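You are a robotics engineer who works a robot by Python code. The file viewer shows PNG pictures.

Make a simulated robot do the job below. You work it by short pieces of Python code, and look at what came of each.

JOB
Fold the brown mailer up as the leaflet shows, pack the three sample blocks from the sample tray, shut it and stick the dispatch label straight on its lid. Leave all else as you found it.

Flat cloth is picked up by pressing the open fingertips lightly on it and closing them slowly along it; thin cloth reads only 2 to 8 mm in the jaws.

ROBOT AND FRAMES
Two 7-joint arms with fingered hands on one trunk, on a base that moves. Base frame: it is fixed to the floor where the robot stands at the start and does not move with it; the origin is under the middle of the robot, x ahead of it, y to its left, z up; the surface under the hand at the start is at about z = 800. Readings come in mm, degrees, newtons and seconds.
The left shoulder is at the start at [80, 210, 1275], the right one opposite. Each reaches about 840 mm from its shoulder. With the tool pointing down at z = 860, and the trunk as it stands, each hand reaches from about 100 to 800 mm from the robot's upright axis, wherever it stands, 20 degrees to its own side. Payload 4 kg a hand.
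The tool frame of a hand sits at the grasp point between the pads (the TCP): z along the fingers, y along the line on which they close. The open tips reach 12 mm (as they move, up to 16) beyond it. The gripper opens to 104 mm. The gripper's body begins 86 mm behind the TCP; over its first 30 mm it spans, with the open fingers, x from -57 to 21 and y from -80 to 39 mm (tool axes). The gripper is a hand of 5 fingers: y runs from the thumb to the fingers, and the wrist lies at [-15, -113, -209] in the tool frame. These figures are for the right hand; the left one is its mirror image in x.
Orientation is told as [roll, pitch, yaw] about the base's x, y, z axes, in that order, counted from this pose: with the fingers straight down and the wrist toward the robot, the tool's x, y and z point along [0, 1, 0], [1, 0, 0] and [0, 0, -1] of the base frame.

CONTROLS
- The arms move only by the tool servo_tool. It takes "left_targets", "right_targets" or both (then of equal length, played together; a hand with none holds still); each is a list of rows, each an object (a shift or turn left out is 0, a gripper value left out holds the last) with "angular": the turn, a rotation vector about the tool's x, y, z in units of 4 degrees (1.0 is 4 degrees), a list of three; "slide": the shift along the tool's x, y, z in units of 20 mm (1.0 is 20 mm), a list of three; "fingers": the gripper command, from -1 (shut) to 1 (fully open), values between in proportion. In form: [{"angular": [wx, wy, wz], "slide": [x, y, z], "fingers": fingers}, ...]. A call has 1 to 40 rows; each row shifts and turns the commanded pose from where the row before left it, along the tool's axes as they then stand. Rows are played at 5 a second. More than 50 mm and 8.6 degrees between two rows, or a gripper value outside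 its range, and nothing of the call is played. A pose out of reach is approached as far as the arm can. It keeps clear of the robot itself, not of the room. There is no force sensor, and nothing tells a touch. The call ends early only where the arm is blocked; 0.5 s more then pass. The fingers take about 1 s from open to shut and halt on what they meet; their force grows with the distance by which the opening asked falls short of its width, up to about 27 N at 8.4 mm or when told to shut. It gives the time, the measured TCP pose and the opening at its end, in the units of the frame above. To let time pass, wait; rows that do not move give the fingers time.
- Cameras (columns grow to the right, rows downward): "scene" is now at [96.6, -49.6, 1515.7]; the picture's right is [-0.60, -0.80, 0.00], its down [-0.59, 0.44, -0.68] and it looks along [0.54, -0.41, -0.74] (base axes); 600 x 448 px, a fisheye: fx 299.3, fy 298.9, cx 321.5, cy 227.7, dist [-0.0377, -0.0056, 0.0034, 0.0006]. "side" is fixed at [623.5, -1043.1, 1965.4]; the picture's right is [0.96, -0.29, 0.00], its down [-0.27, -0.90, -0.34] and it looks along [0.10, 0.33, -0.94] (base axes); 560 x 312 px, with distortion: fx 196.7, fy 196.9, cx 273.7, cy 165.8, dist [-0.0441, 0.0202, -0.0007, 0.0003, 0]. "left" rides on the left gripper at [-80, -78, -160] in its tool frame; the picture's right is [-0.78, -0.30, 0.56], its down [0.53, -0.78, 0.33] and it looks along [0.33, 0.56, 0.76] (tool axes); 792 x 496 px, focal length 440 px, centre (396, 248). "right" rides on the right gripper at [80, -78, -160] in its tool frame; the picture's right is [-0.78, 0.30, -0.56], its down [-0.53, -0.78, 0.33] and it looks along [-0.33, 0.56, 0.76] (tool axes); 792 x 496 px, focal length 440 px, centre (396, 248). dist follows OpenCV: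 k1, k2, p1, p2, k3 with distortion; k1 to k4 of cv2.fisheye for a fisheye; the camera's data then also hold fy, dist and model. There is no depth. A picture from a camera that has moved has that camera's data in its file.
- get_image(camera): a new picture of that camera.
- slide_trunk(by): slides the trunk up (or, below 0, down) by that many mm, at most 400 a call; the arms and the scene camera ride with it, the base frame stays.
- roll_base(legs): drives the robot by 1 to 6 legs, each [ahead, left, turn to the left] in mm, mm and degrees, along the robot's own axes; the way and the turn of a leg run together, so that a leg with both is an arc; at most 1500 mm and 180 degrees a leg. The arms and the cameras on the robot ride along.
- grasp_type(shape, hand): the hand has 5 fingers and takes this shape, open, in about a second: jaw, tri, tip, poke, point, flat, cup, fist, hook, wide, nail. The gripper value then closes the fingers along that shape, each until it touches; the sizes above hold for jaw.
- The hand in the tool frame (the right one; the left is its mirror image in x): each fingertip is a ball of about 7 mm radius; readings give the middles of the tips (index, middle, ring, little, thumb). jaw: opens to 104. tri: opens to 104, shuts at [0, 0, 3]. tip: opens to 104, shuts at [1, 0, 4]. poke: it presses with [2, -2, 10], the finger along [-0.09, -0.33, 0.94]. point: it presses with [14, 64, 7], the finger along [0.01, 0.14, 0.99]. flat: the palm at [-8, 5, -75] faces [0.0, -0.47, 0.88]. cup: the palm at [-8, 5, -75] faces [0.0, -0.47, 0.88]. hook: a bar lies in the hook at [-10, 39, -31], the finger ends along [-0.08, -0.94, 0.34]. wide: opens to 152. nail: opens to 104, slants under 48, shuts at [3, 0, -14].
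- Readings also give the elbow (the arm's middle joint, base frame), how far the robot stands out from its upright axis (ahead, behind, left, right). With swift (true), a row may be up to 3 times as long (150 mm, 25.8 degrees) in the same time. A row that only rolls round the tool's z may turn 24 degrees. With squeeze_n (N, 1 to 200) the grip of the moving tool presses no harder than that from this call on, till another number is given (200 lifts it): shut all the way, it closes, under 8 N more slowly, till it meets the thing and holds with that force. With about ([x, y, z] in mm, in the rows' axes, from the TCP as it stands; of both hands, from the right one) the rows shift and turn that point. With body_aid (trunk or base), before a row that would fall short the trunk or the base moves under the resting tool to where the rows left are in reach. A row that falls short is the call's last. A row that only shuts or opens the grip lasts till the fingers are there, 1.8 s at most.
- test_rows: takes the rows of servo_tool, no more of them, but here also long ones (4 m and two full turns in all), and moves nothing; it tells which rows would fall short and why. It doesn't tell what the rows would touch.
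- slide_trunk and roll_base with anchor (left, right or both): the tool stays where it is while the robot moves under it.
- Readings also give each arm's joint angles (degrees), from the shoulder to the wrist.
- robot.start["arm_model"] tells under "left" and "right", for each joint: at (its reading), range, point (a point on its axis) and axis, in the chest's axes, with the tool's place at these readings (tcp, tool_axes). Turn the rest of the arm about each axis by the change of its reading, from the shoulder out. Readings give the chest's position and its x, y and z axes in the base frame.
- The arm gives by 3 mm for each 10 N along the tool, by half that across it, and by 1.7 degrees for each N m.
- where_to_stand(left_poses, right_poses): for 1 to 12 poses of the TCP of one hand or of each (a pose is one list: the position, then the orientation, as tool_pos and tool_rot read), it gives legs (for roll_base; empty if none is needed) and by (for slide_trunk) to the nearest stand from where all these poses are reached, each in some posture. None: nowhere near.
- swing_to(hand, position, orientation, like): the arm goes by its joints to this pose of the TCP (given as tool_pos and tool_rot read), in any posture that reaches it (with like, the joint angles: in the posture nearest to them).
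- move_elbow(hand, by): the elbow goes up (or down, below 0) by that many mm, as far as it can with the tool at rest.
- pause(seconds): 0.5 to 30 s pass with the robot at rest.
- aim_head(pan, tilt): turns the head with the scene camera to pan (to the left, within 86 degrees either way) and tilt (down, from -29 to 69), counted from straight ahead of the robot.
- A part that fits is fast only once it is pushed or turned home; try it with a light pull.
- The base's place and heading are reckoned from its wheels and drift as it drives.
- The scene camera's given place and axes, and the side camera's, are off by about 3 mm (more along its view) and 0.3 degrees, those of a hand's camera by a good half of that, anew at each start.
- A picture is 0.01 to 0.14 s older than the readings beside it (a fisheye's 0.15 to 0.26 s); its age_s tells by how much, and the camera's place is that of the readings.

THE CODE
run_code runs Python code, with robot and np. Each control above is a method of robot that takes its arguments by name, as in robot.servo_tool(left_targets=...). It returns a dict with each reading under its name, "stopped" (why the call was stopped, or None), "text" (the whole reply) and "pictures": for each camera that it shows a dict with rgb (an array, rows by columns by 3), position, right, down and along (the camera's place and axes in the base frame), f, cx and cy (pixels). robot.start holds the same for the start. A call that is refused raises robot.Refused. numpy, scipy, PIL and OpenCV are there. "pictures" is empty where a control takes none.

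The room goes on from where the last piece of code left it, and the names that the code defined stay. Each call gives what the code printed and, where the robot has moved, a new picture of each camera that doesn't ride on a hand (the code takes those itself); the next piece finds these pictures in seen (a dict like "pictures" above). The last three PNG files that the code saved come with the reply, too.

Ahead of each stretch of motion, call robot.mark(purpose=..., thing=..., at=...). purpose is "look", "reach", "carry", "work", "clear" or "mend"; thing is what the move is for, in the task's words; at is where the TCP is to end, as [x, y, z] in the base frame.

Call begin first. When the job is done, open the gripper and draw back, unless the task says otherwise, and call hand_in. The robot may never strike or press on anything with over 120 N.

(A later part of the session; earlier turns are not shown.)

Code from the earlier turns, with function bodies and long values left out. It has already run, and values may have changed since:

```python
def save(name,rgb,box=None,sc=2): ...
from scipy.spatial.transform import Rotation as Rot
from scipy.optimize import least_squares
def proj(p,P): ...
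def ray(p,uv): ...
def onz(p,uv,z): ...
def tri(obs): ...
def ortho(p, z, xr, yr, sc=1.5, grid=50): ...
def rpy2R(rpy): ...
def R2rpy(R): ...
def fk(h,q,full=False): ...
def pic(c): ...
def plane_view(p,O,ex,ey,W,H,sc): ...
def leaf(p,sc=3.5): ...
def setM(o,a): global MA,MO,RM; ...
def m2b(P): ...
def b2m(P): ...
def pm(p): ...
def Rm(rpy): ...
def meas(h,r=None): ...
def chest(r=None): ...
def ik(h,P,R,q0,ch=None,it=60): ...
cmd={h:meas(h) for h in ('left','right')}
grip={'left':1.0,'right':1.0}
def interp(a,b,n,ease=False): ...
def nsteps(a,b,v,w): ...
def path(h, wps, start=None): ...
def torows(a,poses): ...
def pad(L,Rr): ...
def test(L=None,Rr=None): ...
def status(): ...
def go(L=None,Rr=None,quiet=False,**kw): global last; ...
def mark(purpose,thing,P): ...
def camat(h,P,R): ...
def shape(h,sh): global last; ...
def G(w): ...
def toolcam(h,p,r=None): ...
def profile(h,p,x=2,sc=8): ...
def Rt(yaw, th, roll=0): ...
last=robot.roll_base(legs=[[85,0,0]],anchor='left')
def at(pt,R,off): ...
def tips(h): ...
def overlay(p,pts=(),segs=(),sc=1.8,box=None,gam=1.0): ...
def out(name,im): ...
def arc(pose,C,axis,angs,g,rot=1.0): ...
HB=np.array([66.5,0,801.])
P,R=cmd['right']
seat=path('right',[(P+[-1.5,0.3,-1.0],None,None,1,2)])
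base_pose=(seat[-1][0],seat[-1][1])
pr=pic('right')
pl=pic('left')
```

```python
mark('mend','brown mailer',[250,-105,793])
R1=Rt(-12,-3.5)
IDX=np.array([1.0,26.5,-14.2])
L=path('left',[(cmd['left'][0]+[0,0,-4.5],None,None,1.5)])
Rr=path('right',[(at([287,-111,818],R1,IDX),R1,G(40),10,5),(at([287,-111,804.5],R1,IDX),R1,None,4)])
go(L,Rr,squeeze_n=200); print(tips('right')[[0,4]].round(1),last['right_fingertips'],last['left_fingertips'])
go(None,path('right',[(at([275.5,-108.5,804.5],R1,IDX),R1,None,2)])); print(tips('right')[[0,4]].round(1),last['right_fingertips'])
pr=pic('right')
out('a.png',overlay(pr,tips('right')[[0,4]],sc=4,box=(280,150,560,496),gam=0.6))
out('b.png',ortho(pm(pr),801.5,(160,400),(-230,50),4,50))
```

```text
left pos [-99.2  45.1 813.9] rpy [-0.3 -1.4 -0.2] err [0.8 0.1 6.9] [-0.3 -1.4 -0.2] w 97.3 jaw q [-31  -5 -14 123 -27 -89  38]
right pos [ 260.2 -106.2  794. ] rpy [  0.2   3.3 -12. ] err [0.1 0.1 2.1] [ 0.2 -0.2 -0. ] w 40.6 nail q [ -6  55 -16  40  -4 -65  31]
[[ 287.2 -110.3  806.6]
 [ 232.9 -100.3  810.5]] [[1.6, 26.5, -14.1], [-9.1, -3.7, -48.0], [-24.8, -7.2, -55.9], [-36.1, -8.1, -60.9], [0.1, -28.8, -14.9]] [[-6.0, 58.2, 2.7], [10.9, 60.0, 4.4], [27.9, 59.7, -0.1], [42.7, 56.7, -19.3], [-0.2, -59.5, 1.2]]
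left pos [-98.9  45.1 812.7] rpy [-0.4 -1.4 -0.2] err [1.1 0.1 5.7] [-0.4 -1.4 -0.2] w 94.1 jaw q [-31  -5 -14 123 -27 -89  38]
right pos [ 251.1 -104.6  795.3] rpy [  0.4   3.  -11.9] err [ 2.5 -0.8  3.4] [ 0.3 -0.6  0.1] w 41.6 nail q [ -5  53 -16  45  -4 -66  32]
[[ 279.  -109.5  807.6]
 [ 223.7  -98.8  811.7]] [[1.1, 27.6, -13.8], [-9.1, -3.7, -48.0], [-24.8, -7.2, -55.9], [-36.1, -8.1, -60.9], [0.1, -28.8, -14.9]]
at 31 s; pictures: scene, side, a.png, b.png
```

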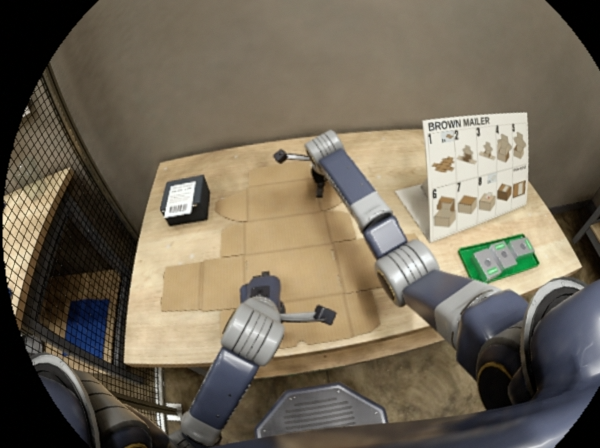

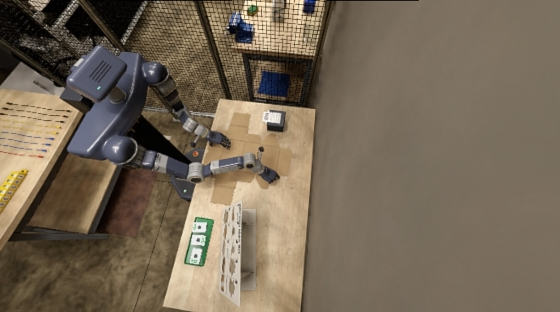

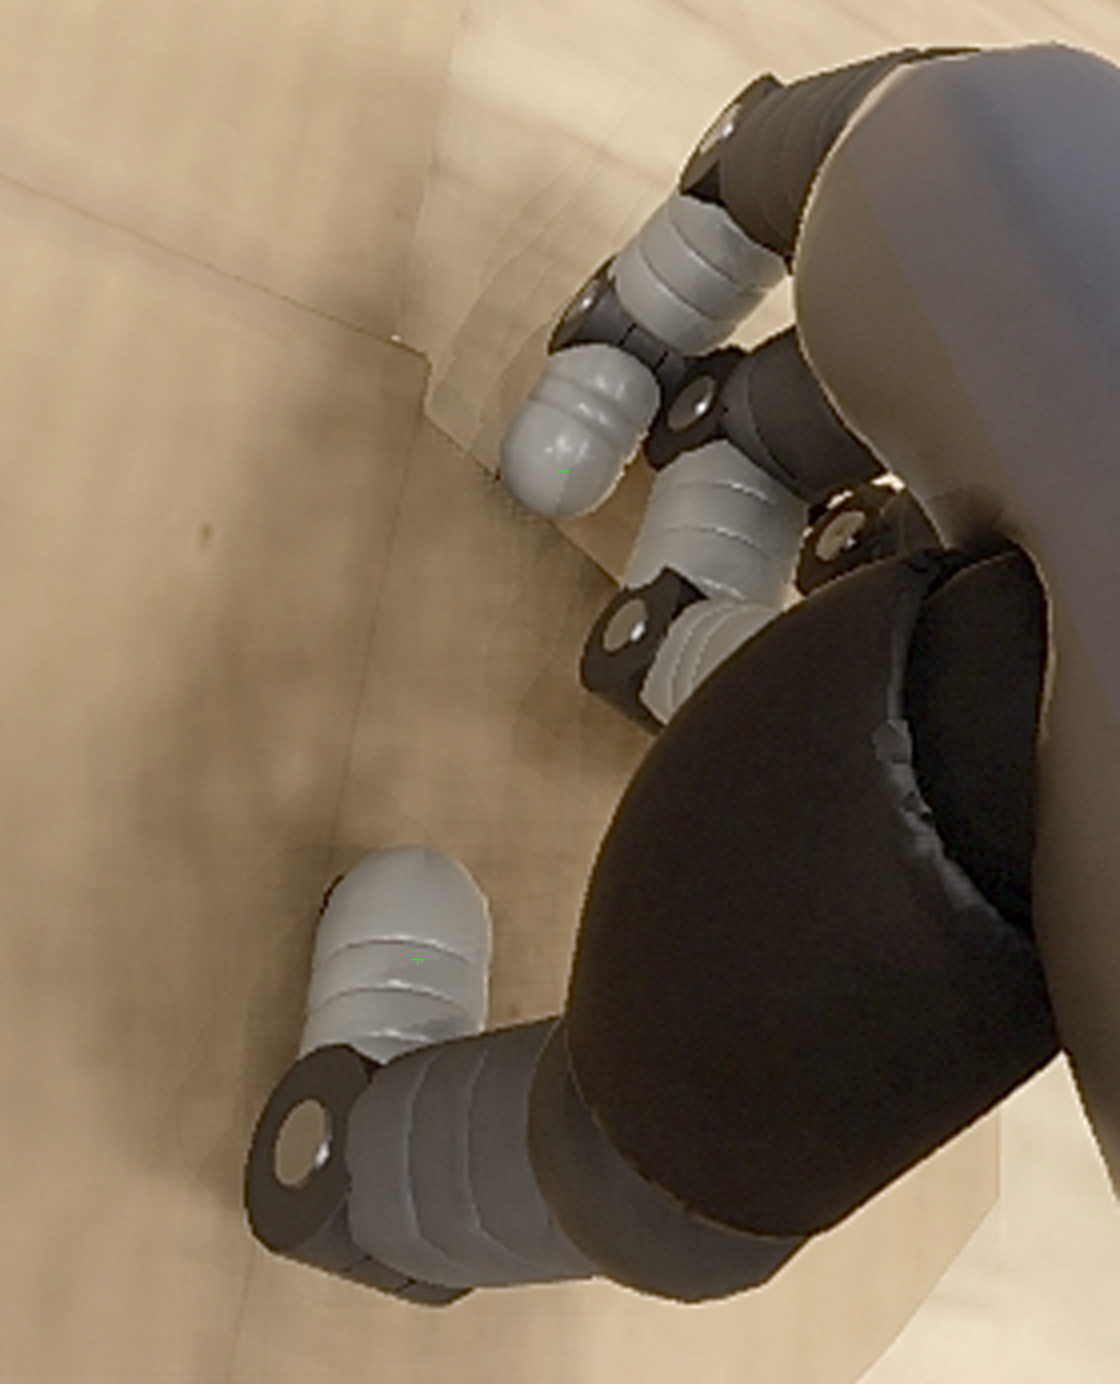

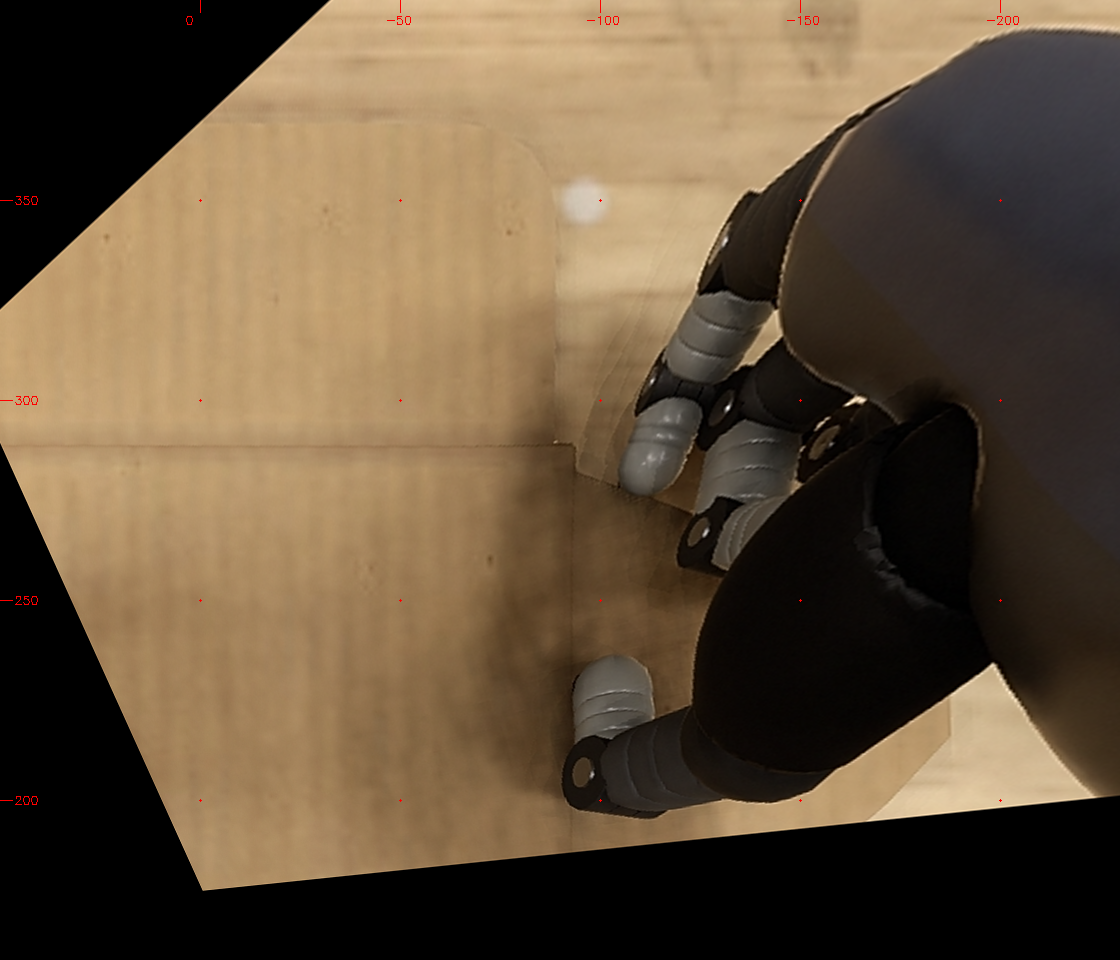

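```python
HB=np.array([56.5,0,801.])
mark('work','brown mailer',[240,-104,830])
base_pose=(cmd['right'][0]+[0.5,0,0],cmd['right'][1])
go(None,arc(base_pose,HB,[0,-1,0],[0.7,1.5,2.5,4,6,8,10],grip['right'])); print(tips('right')[[0,4]].round(1),last['right_fingertips'],last['time'])
pr=pic('right')
out('a.png',overlay(pr,tips('right')[[0,4]],sc=4,box=(280,150,560,496),gam=0.6))
save('b.png',pr['rgb'],None,1.5); save('c.png',pic('left')['rgb'],None,1.5)
```

```text
left pos [-99.   45.4 812.4] rpy [-0.4 -1.5 -0.3] err [1.  0.4 5.4] [-0.4 -1.5 -0.3] w 95.3 jaw q [-31  -5 -14 124 -27 -89  38]
right pos [ 247.6 -106.5  826. ] rpy [  2.   -6.3 -12.3] err [-0.1 -2.7  0.5] [-0.1 -0.  -0.3] w 41.2 nail q [ -4  46 -18  59  -9 -66  35]
[[ 273.  -111.5  842.8]
 [ 217.9 -100.5  837.6]] [[1.1, 27.6, -13.8], [-9.1, -3.7, -48.0], [-24.8, -7.2, -55.9], [-36.1, -8.1, -60.9], [0.1, -28.8, -14.9]] 32.5
at 34 s; pictures: scene, side, a.png, b.png, c.png
```

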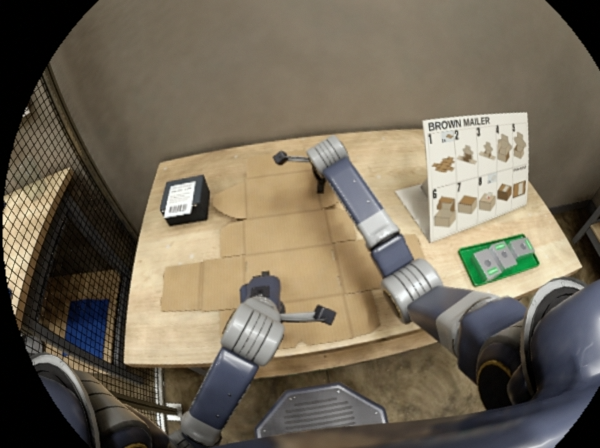

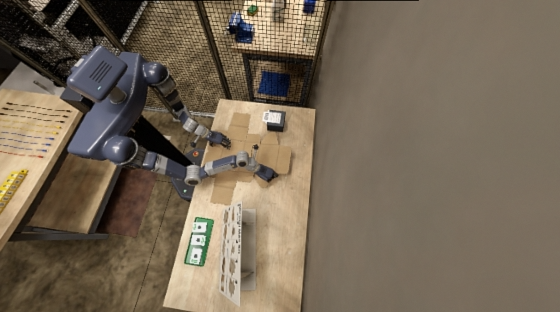

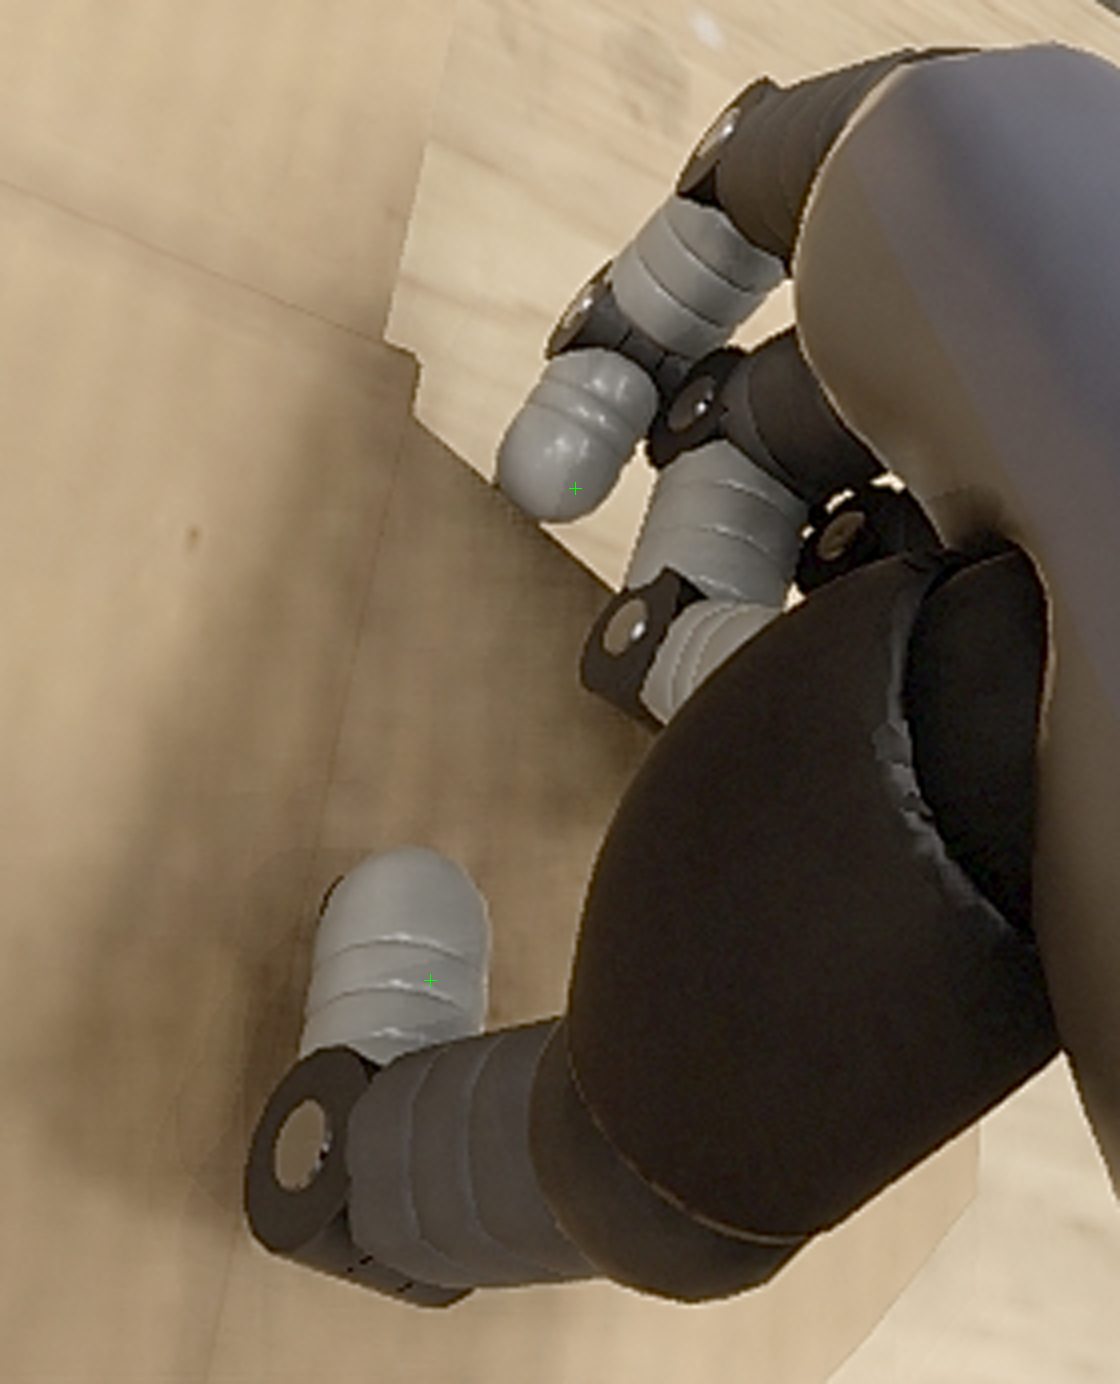

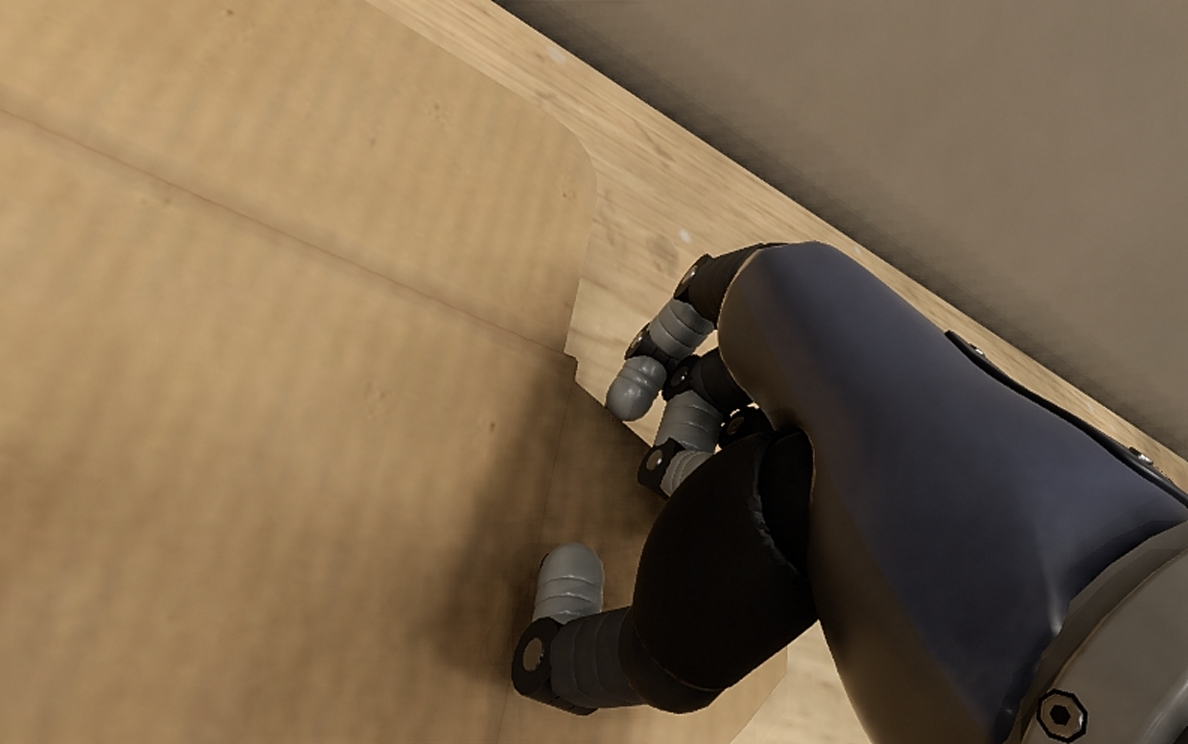

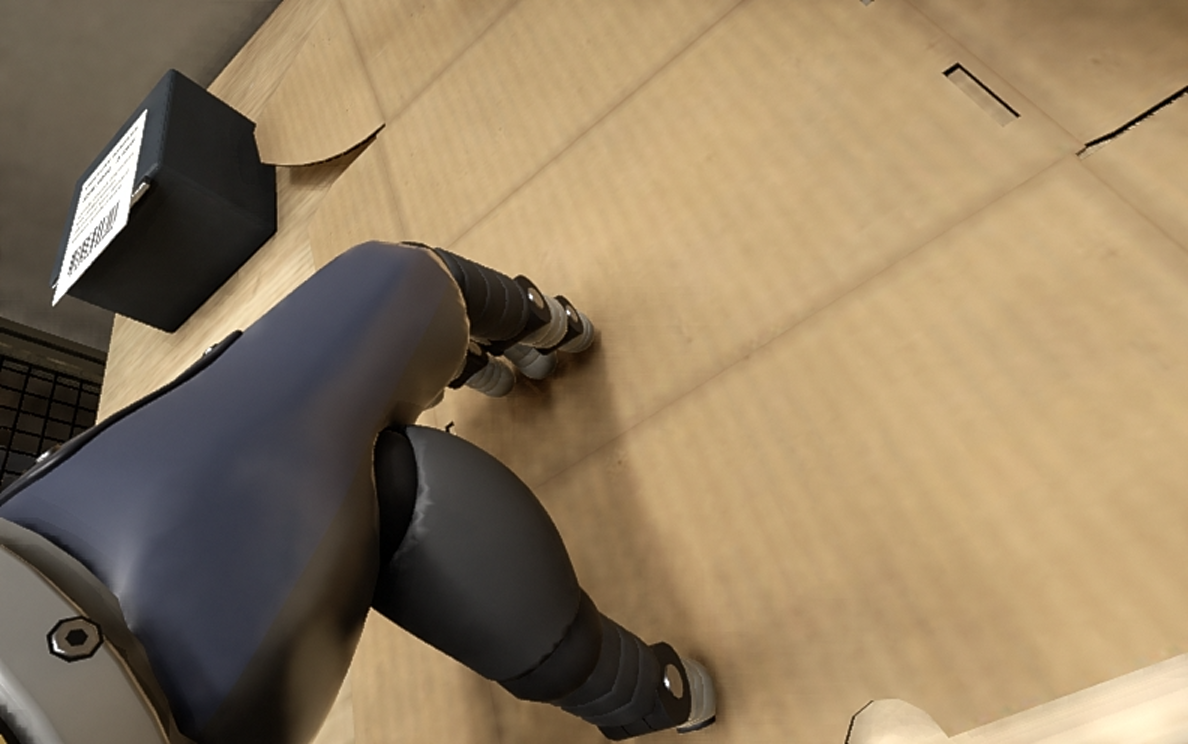

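```python
def T_(t=(0,0,0),ax=None,a=0):
    M=np.eye(4); M[:3,3]=t
    if ax is not None: M[:3,:3]=Rot.from_rotvec(np.array(ax,float)*np.radians(a)).as_matrix()
    return M
EAR=[(3,0),(3,59),(6,62.5),(85,62.5),(98.5,37),(101,0)]
DUST=[(3,0),(5,20),(12,38),(22,53),(38,74),(58,93),(88,93),(94,86),(123.5,0)]
S0=dict(x=-10,y=1,a=-0.5,z=801,F=0,B=0,lid=0,tuck=0,dL=0,dR=0,eFL=0,eFR=0,eBL=0,eBR=0,sL=0,sR=0,tL=0,tR=0,rL=0,rR=0)
def frames(S):
    f={}; b=T_((S['x'],S['y'],S['z']),(0,0,1),S['a']); f['base']=b
    f['B']=b@T_((66.5,0,0),(0,-1,0),S['B']); f['lid']=f['B']@T_((102.5,0,0),(0,-1,0),S['lid']); f['tuck']=f['lid']@T_((130.5,0,0),(0,-1,0),S['tuck'])
    f['F']=b@T_((-66.5,0,0),(0,1,0),S['F'])
    for n,sg in (('L',1),('R',-1)):
        f['eB'+n]=f['B']@T_((0,sg*105,0),(sg,0,0),S['eB'+n]); f['eF'+n]=f['F']@T_((0,sg*105,0),(sg,0,0),S['eF'+n])
        f['d'+n]=f['lid']@T_((0,sg*96.7,0),(sg,0,0),S['d'+n])
        f['s'+n]=b@T_((0,sg*108,0),(sg,0,0),S['s'+n]); f['t'+n]=f['s'+n]@T_((0,sg*104,0),(sg,0,0),S['t'+n]); f['r'+n]=f['t'+n]@T_((0,sg*6,0),(sg,0,0),S['r'+n])
    return f
POLY={'base':[(-66.5,-108),(66.5,-108),(66.5,108),(-66.5,108)],'B':[(0,-105),(102.5,-105),(102.5,105),(0,105)],'F':[(0,-105),(-102.5,-105),(-102.5,-11),(-92,0),(-102.5,11),(-102.5,105),(0,105)],
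 'lid':[(0,-96.7),(130.5,-96.7),(130.5,96.7),(0,96.7)],'tuck':[(0,-92.5),(55,-92.5),(72,-85),(79.5,-68),(79.5,68),(72,85),(55,92.5),(0,92.5)]}
for n,sg in (('L',1),('R',-1)):
    POLY['eB'+n]=[(r_,sg*s_) for r_,s_ in EAR]; POLY['eF'+n]=[(-r_,sg*s_) for r_,s_ in EAR]; POLY['d'+n]=[(r_,sg*s_) for r_,s_ in DUST]
    POLY['s'+n]=[(-68.3,0),(68.3,0),(68.3,sg*104),(-68.3,sg*104)]; POLY['t'+n]=[(-64,0),(64,0),(64,sg*6),(-64,sg*6)]; POLY['r'+n]=[(-64,0),(64,0),(61,sg*101.5),(-61,sg*101.5)]
def pt(S,panel,u,v,w=0): return (frames(S)[panel]@np.array([u,v,w,1.]))[:3]
def wire(S,only=None):
    f=frames(S); segs=[]
    for k,pl_ in POLY.items():
        if only and k not in only: continue
        V=[(f[k]@np.array([u,v,0,1.]))[:3] for u,v in pl_]
        segs+=[(V[i],V[(i+1)%len(V)]) for i in range(len(V))]
    return segs
def fit(S,keys,obs):
    # obs: (picture,panel,(u,v),(col,row))
    def res(x):
        Q=dict(S); Q.update(zip(keys,x)); return np.concatenate([proj(pm(p),pt(Q,k,*uv))-np.array(px) for p,k,uv,px in obs])
    o=least_squares(res,[S[k] for k in keys]); Q=dict(S); Q.update(zip(keys,[float(v) for v in o.x]))
    print({k:round(Q[k],1) for k in keys},'res',o.fun.round(1)); return Q
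S=dict(S0)
go(None,arc(base_pose,HB,[0,-1,0],np.arange(13,35.1,2.75),grip['right'])); print(tips('right')[[0,4]].round(1),last['right_fingertips'],last['time'])
pr=pic('right'); pl=pic('left'); ps=pic('scene')
S.update(B=30,lid=8)
out('a.png',overlay(pr,segs=wire(S),sc=1.5)); out('b.png',overlay(pl,segs=wire(S),sc=1.5)); out('c.png',overlay(ps,segs=wire(S),sc=4,box=(140,110,440,370)))
```

```text
left pos [-99.2  45.4 812.4] rpy [-0.4 -1.5 -0.3] err [0.8 0.4 5.4] [-0.4 -1.5 -0.3] w 95.3 jaw q [-31  -5 -14 123 -27 -89  38]
right pos [ 219.1 -104.9  903.6] rpy [  8.  -30.8 -14.2] err [-0.3 -1.1 -0.4] [-0.  -0.1 -0.2] w 40.4 nail q [ -1  30 -20  86 -26 -55  43]
[[ 234.  -109.6  929.1]
 [ 187.3  -98.9  901.5]] [[1.0, 26.4, -13.9], [-8.7, -3.9, -46.7], [-24.8, -7.2, -55.9], [-36.1, -8.1, -60.9], [0.1, -28.8, -14.9]] 38.3
at 39 s; pictures: scene, side, a.png, b.png, c.png
```

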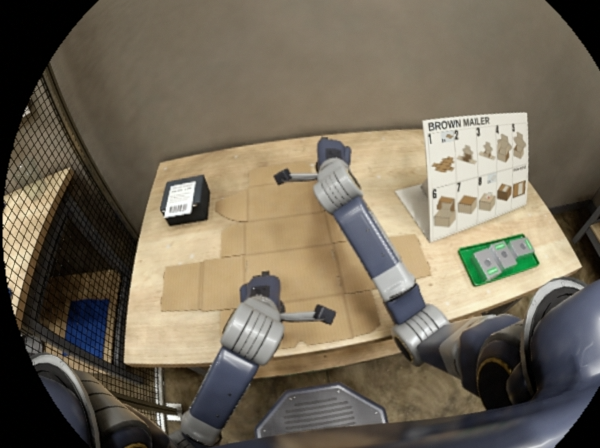

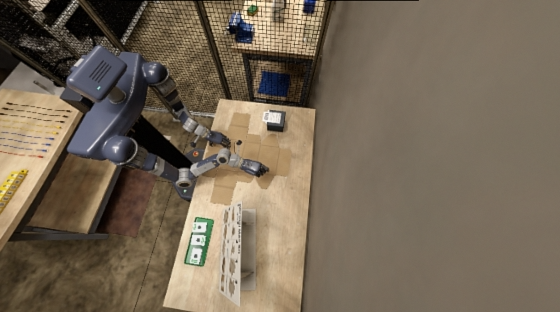

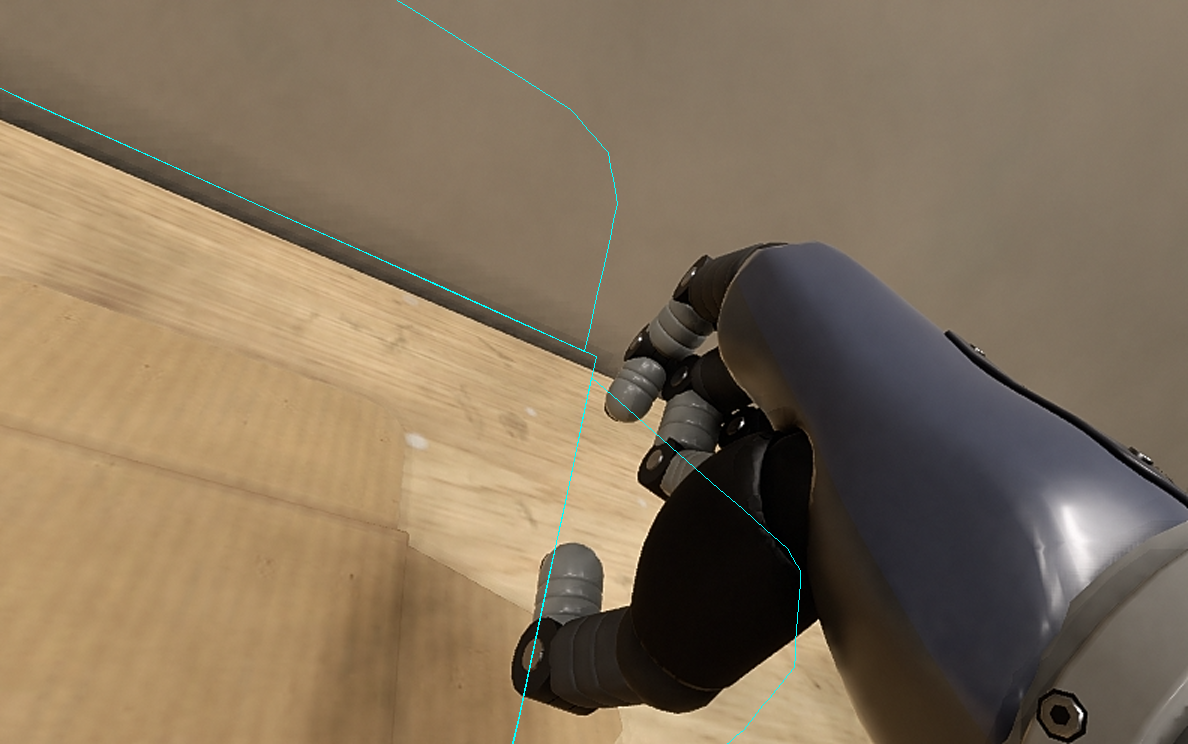

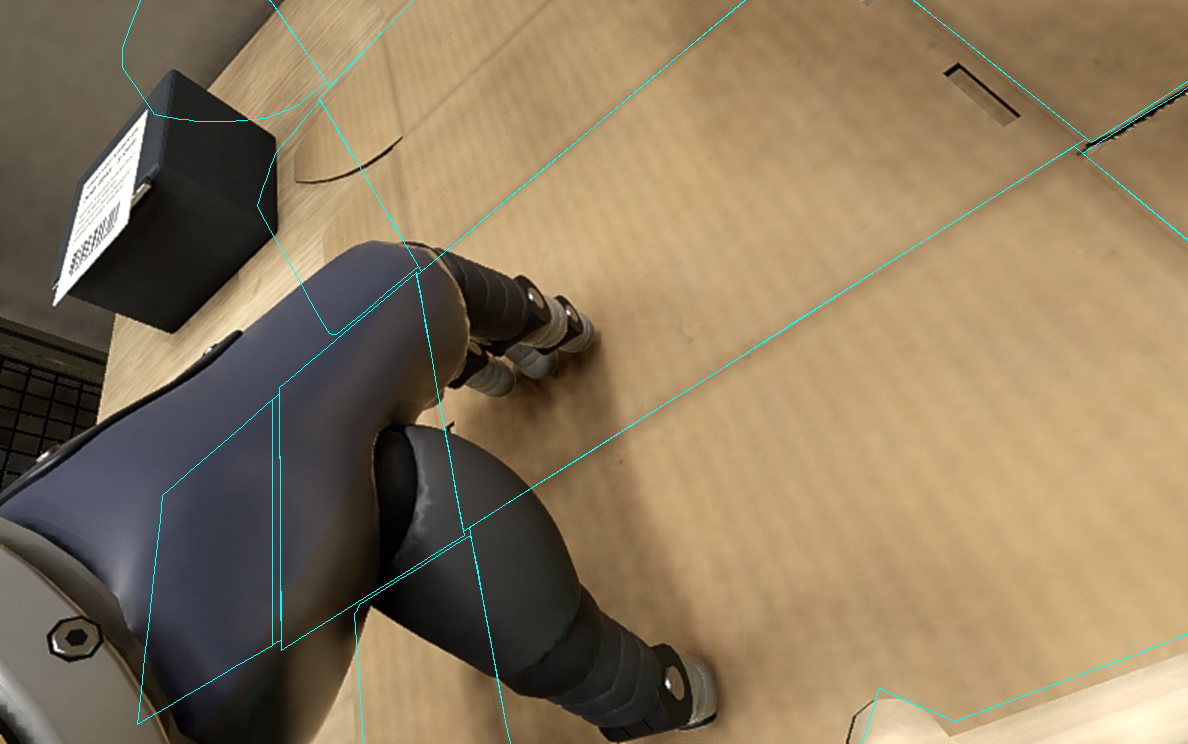

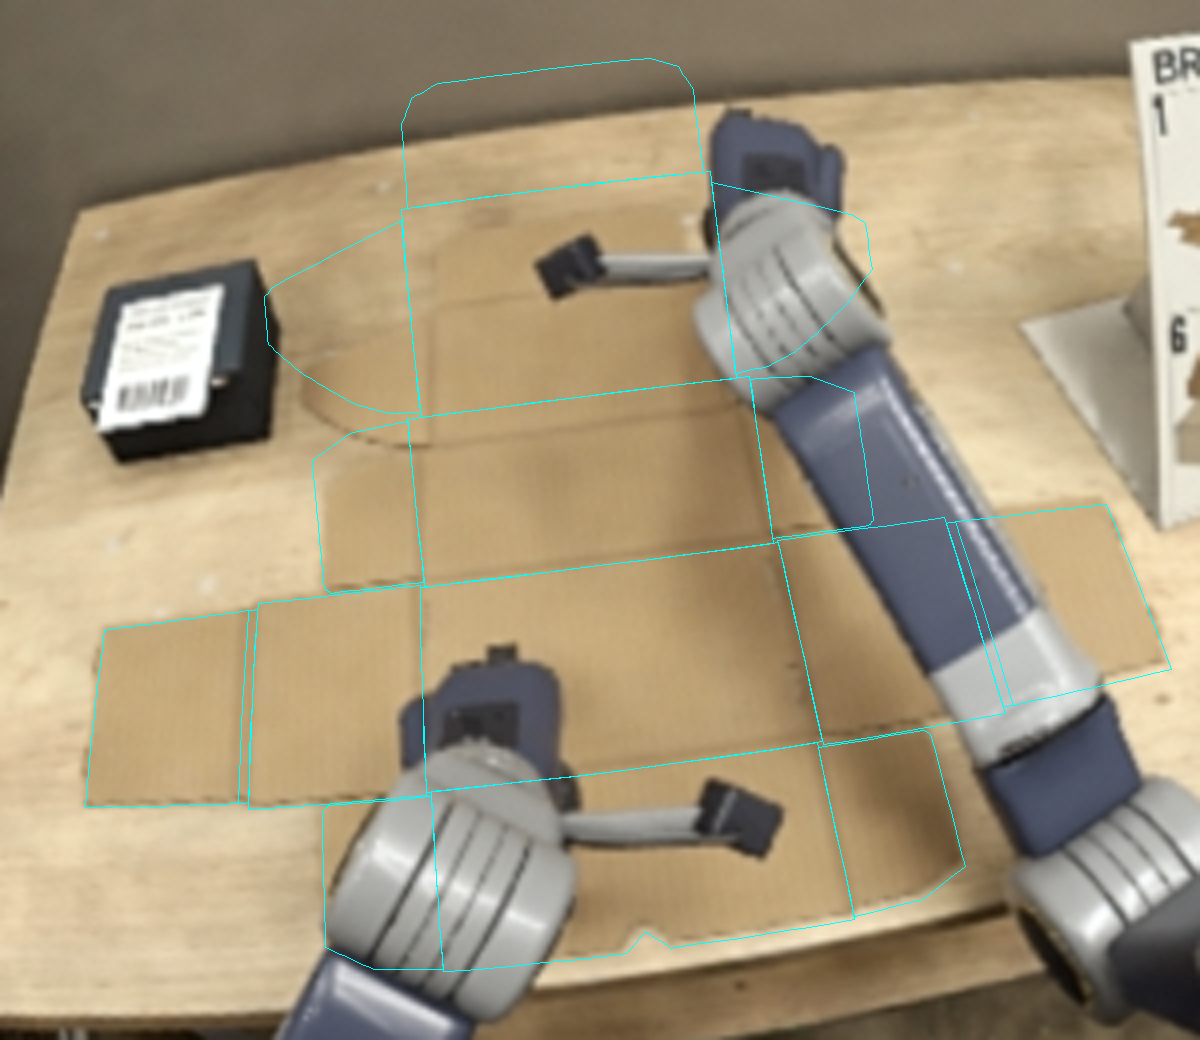

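```python
out('b.png',ortho(pm(pr),801.5,(160,400),(-230,50),4,50))
NOOK=IDX+np.array([0,-1,7.])
def hookpose(psi,dr,th,y=-108.5,r0=220.5):
    R=Rot.from_euler('y',-(th+3.5),degrees=True).as_matrix()@R1
    a=np.radians(psi); N=np.array([HB[0]+(r0-dr)*np.cos(a),y,HB[2]+(r0-dr)*np.sin(a)])
    return at(N,R,NOOK),R
q=last['right_joint angles']
for psi in range(0,121,10):
    P,R=hookpose(psi,6,0.6*psi-3.5); q,e,ea=ik('right',P,R,q); 
    cp,cR=chest(); el=cp+cR@fk('right',q,True)[2][3]
    print(psi,P.round(),q.round(),round(e,1),round(ea,1),el.round())
print(base_pose[0]+base_pose[1]@NOOK)
```

```text
0 [ 245. -104.  795.] [ -5.  53. -17.  45.  -4. -67.  32.] 0.1 0.0 [-137. -191.  959.]
10 [ 243. -104.  830.] [ -4.  49. -18.  56.  -6. -69.  33.] 0.1 0.0 [-150. -198.  945.]
20 [ 234. -104.  864.] [ -3.  45. -19.  67.  -9. -71.  34.] 0.0 0.0 [-164. -203.  931.]
30 [ 220. -104.  895.] [ -2.  41. -20.  78. -12. -72.  35.] 0.0 0.0 [-180. -207.  918.]
40 [ 200. -104.  923.] [ -1.  37. -21.  88. -15. -72.  36.] 0.0 0.0 [-198. -210.  905.]
50 [ 175. -104.  948.] [ -0.  32. -22.  97. -19. -72.  37.] 0.0 0.0 [-221. -213.  891.]
60 [ 146. -104.  967.] [ -0.  26. -24. 106. -24. -70.  38.] 0.0 0.0 [-250. -214.  878.]
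70 [ 115. -104.  981.] [  0.  18. -26. 114. -31. -66.  40.] 0.0 0.0 [-287. -216.  866.]
80 [  81. -104.  989.] [ -0.   8. -28. 121. -40. -59.  43.] 0.1 0.0 [-336. -216.  857.]
90 [  46. -104.  992.] [ -1.  -3. -30. 126. -53. -50.  51.] 0.1 0.0 [-398. -218.  858.]
100 [  11. -104.  987.] [ -1. -17. -31. 127. -74. -39.  67.] 0.0 0.0 [-466. -220.  874.]
110 [ -22. -104.  977.] [  -5.  -29.  -28.  126. -104.  -34.   96.] 0.1 0.0 [-520. -231.  901.]
120 [ -53. -104.  961.] [ -16.  -34.  -22.  121. -125.  -44.  120.] 0.0 0.0 [-538. -267.  919.]
[ 274.60567546 -108.20362717  797.57410495]
at 39 s; pictures: b.png
```

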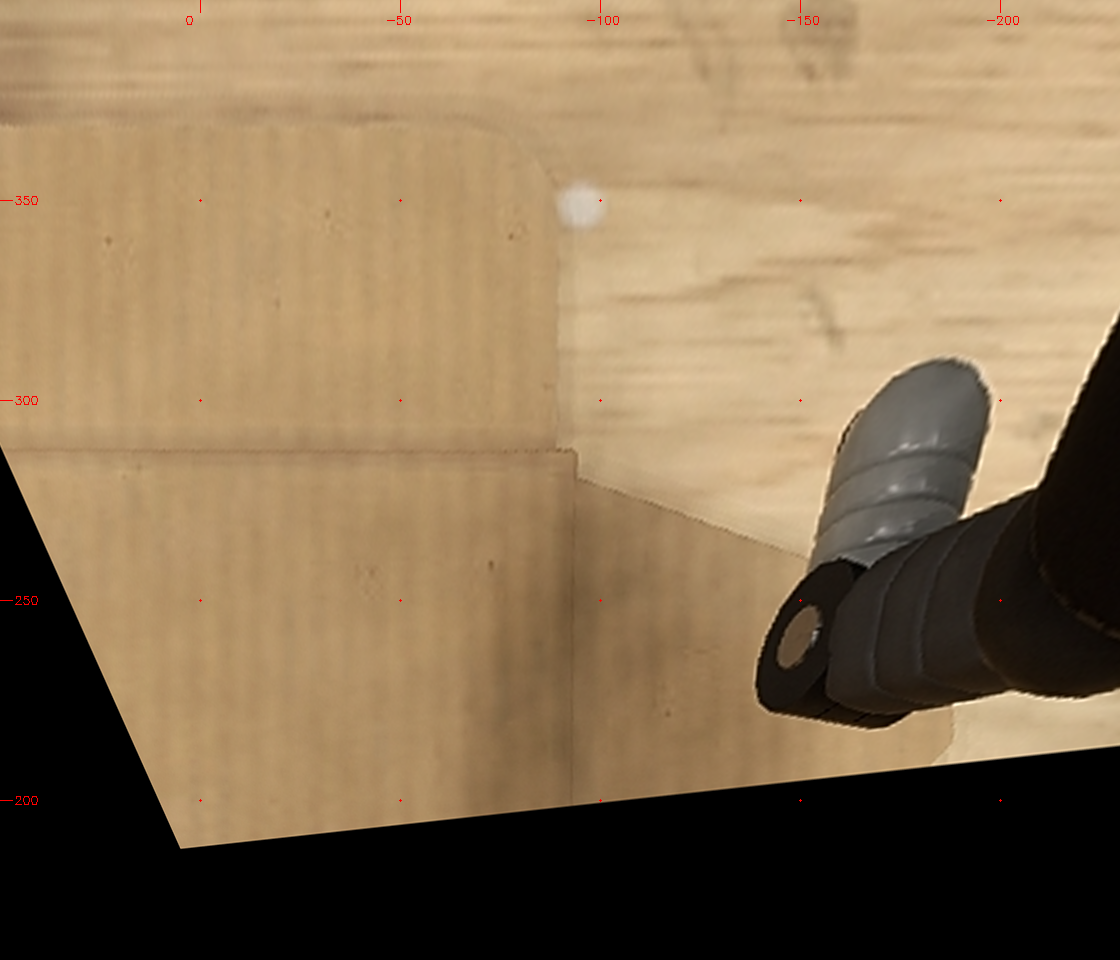

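```python
mark('mend','brown mailer',[235,-104,870])
Rr=path('right',[(at([286,-111,822],R1,IDX),R1,None,30),(at([286,-111,804.5],R1,IDX),R1,None,5),(at([274.5,-108.5,804.5],R1,IDX),R1,None,2.5)])
go(None,Rr); print(tips('right')[[0,4]].round(1),last['right_fingertips'])
drf=lambda psi: np.interp(psi,[0,8,20,45,120],[2,3.5,5,6.5,7.5])
def spiral(psis): return [(*hookpose(p_,drf(p_),0.6*p_-3.5,r0=218.5),grip['right']) for p_ in psis]
go(None,spiral([-0.3,0.6,1.6,3,5,7.5,10,13,16,19,22])); print(tips('right')[[0,4]].round(1),last['right_fingertips'])
pr=pic('right'); pl=pic('left'); ps=pic('scene')
S.update(B=13,lid=17,x=-10.5)
out('a.png',overlay(pr,tips('right')[[0,4]],sc=4,box=(280,150,560,496),gam=0.6)); out('b.png',overlay(pl,segs=wire(S),sc=1.5)); out('c.png',overlay(ps,segs=wire(S),sc=4,box=(140,110,440,370)))
```

```text
left pos [-99.1  45.4 812.4] rpy [-0.4 -1.3 -0.2] err [0.9 0.4 5.4] [-0.4 -1.3 -0.2] w 94.0 jaw q [-31  -5 -14 123 -26 -89  38]
right pos [ 248.9 -104.8  795.7] rpy [ -0.    3.2 -12.2] err [ 1.3 -1.1  3.8] [-0.1 -0.3 -0.2] w 41.5 nail q [ -5  53 -17  45  -4 -67  32]
[[ 277.  -110.8  808.3]
 [ 221.6  -98.9  812.2]] [[0.1, 28.0, -14.2], [-8.7, -3.9, -46.7], [-24.8, -7.2, -55.9], [-36.1, -8.1, -60.9], [0.1, -28.8, -14.9]]
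left pos [-99.4  45.4 812.5] rpy [-0.4 -1.3 -0.3] err [0.6 0.4 5.5] [-0.4 -1.3 -0.3] w 94.4 jaw q [-31  -5 -14 123 -26 -89  38]
right pos [ 230.9 -106.   870.9] rpy [  3.   -9.3 -12.2] err [ 0.1 -1.9  1.3] [ 0.3  0.1 -0. ] w 40.5 nail q [ -3  44 -18  70  -9 -72  34]
[[ 255.  -111.2  888.9]
 [ 200.6 -100.2  880.9]] [[0.8, 27.3, -13.7], [-8.7, -3.9, -46.7], [-24.8, -7.2, -55.9], [-36.1, -8.1, -60.9], [0.1, -28.8, -14.9]]
at 45 s; pictures: scene, side, a.png, b.png, c.png
```

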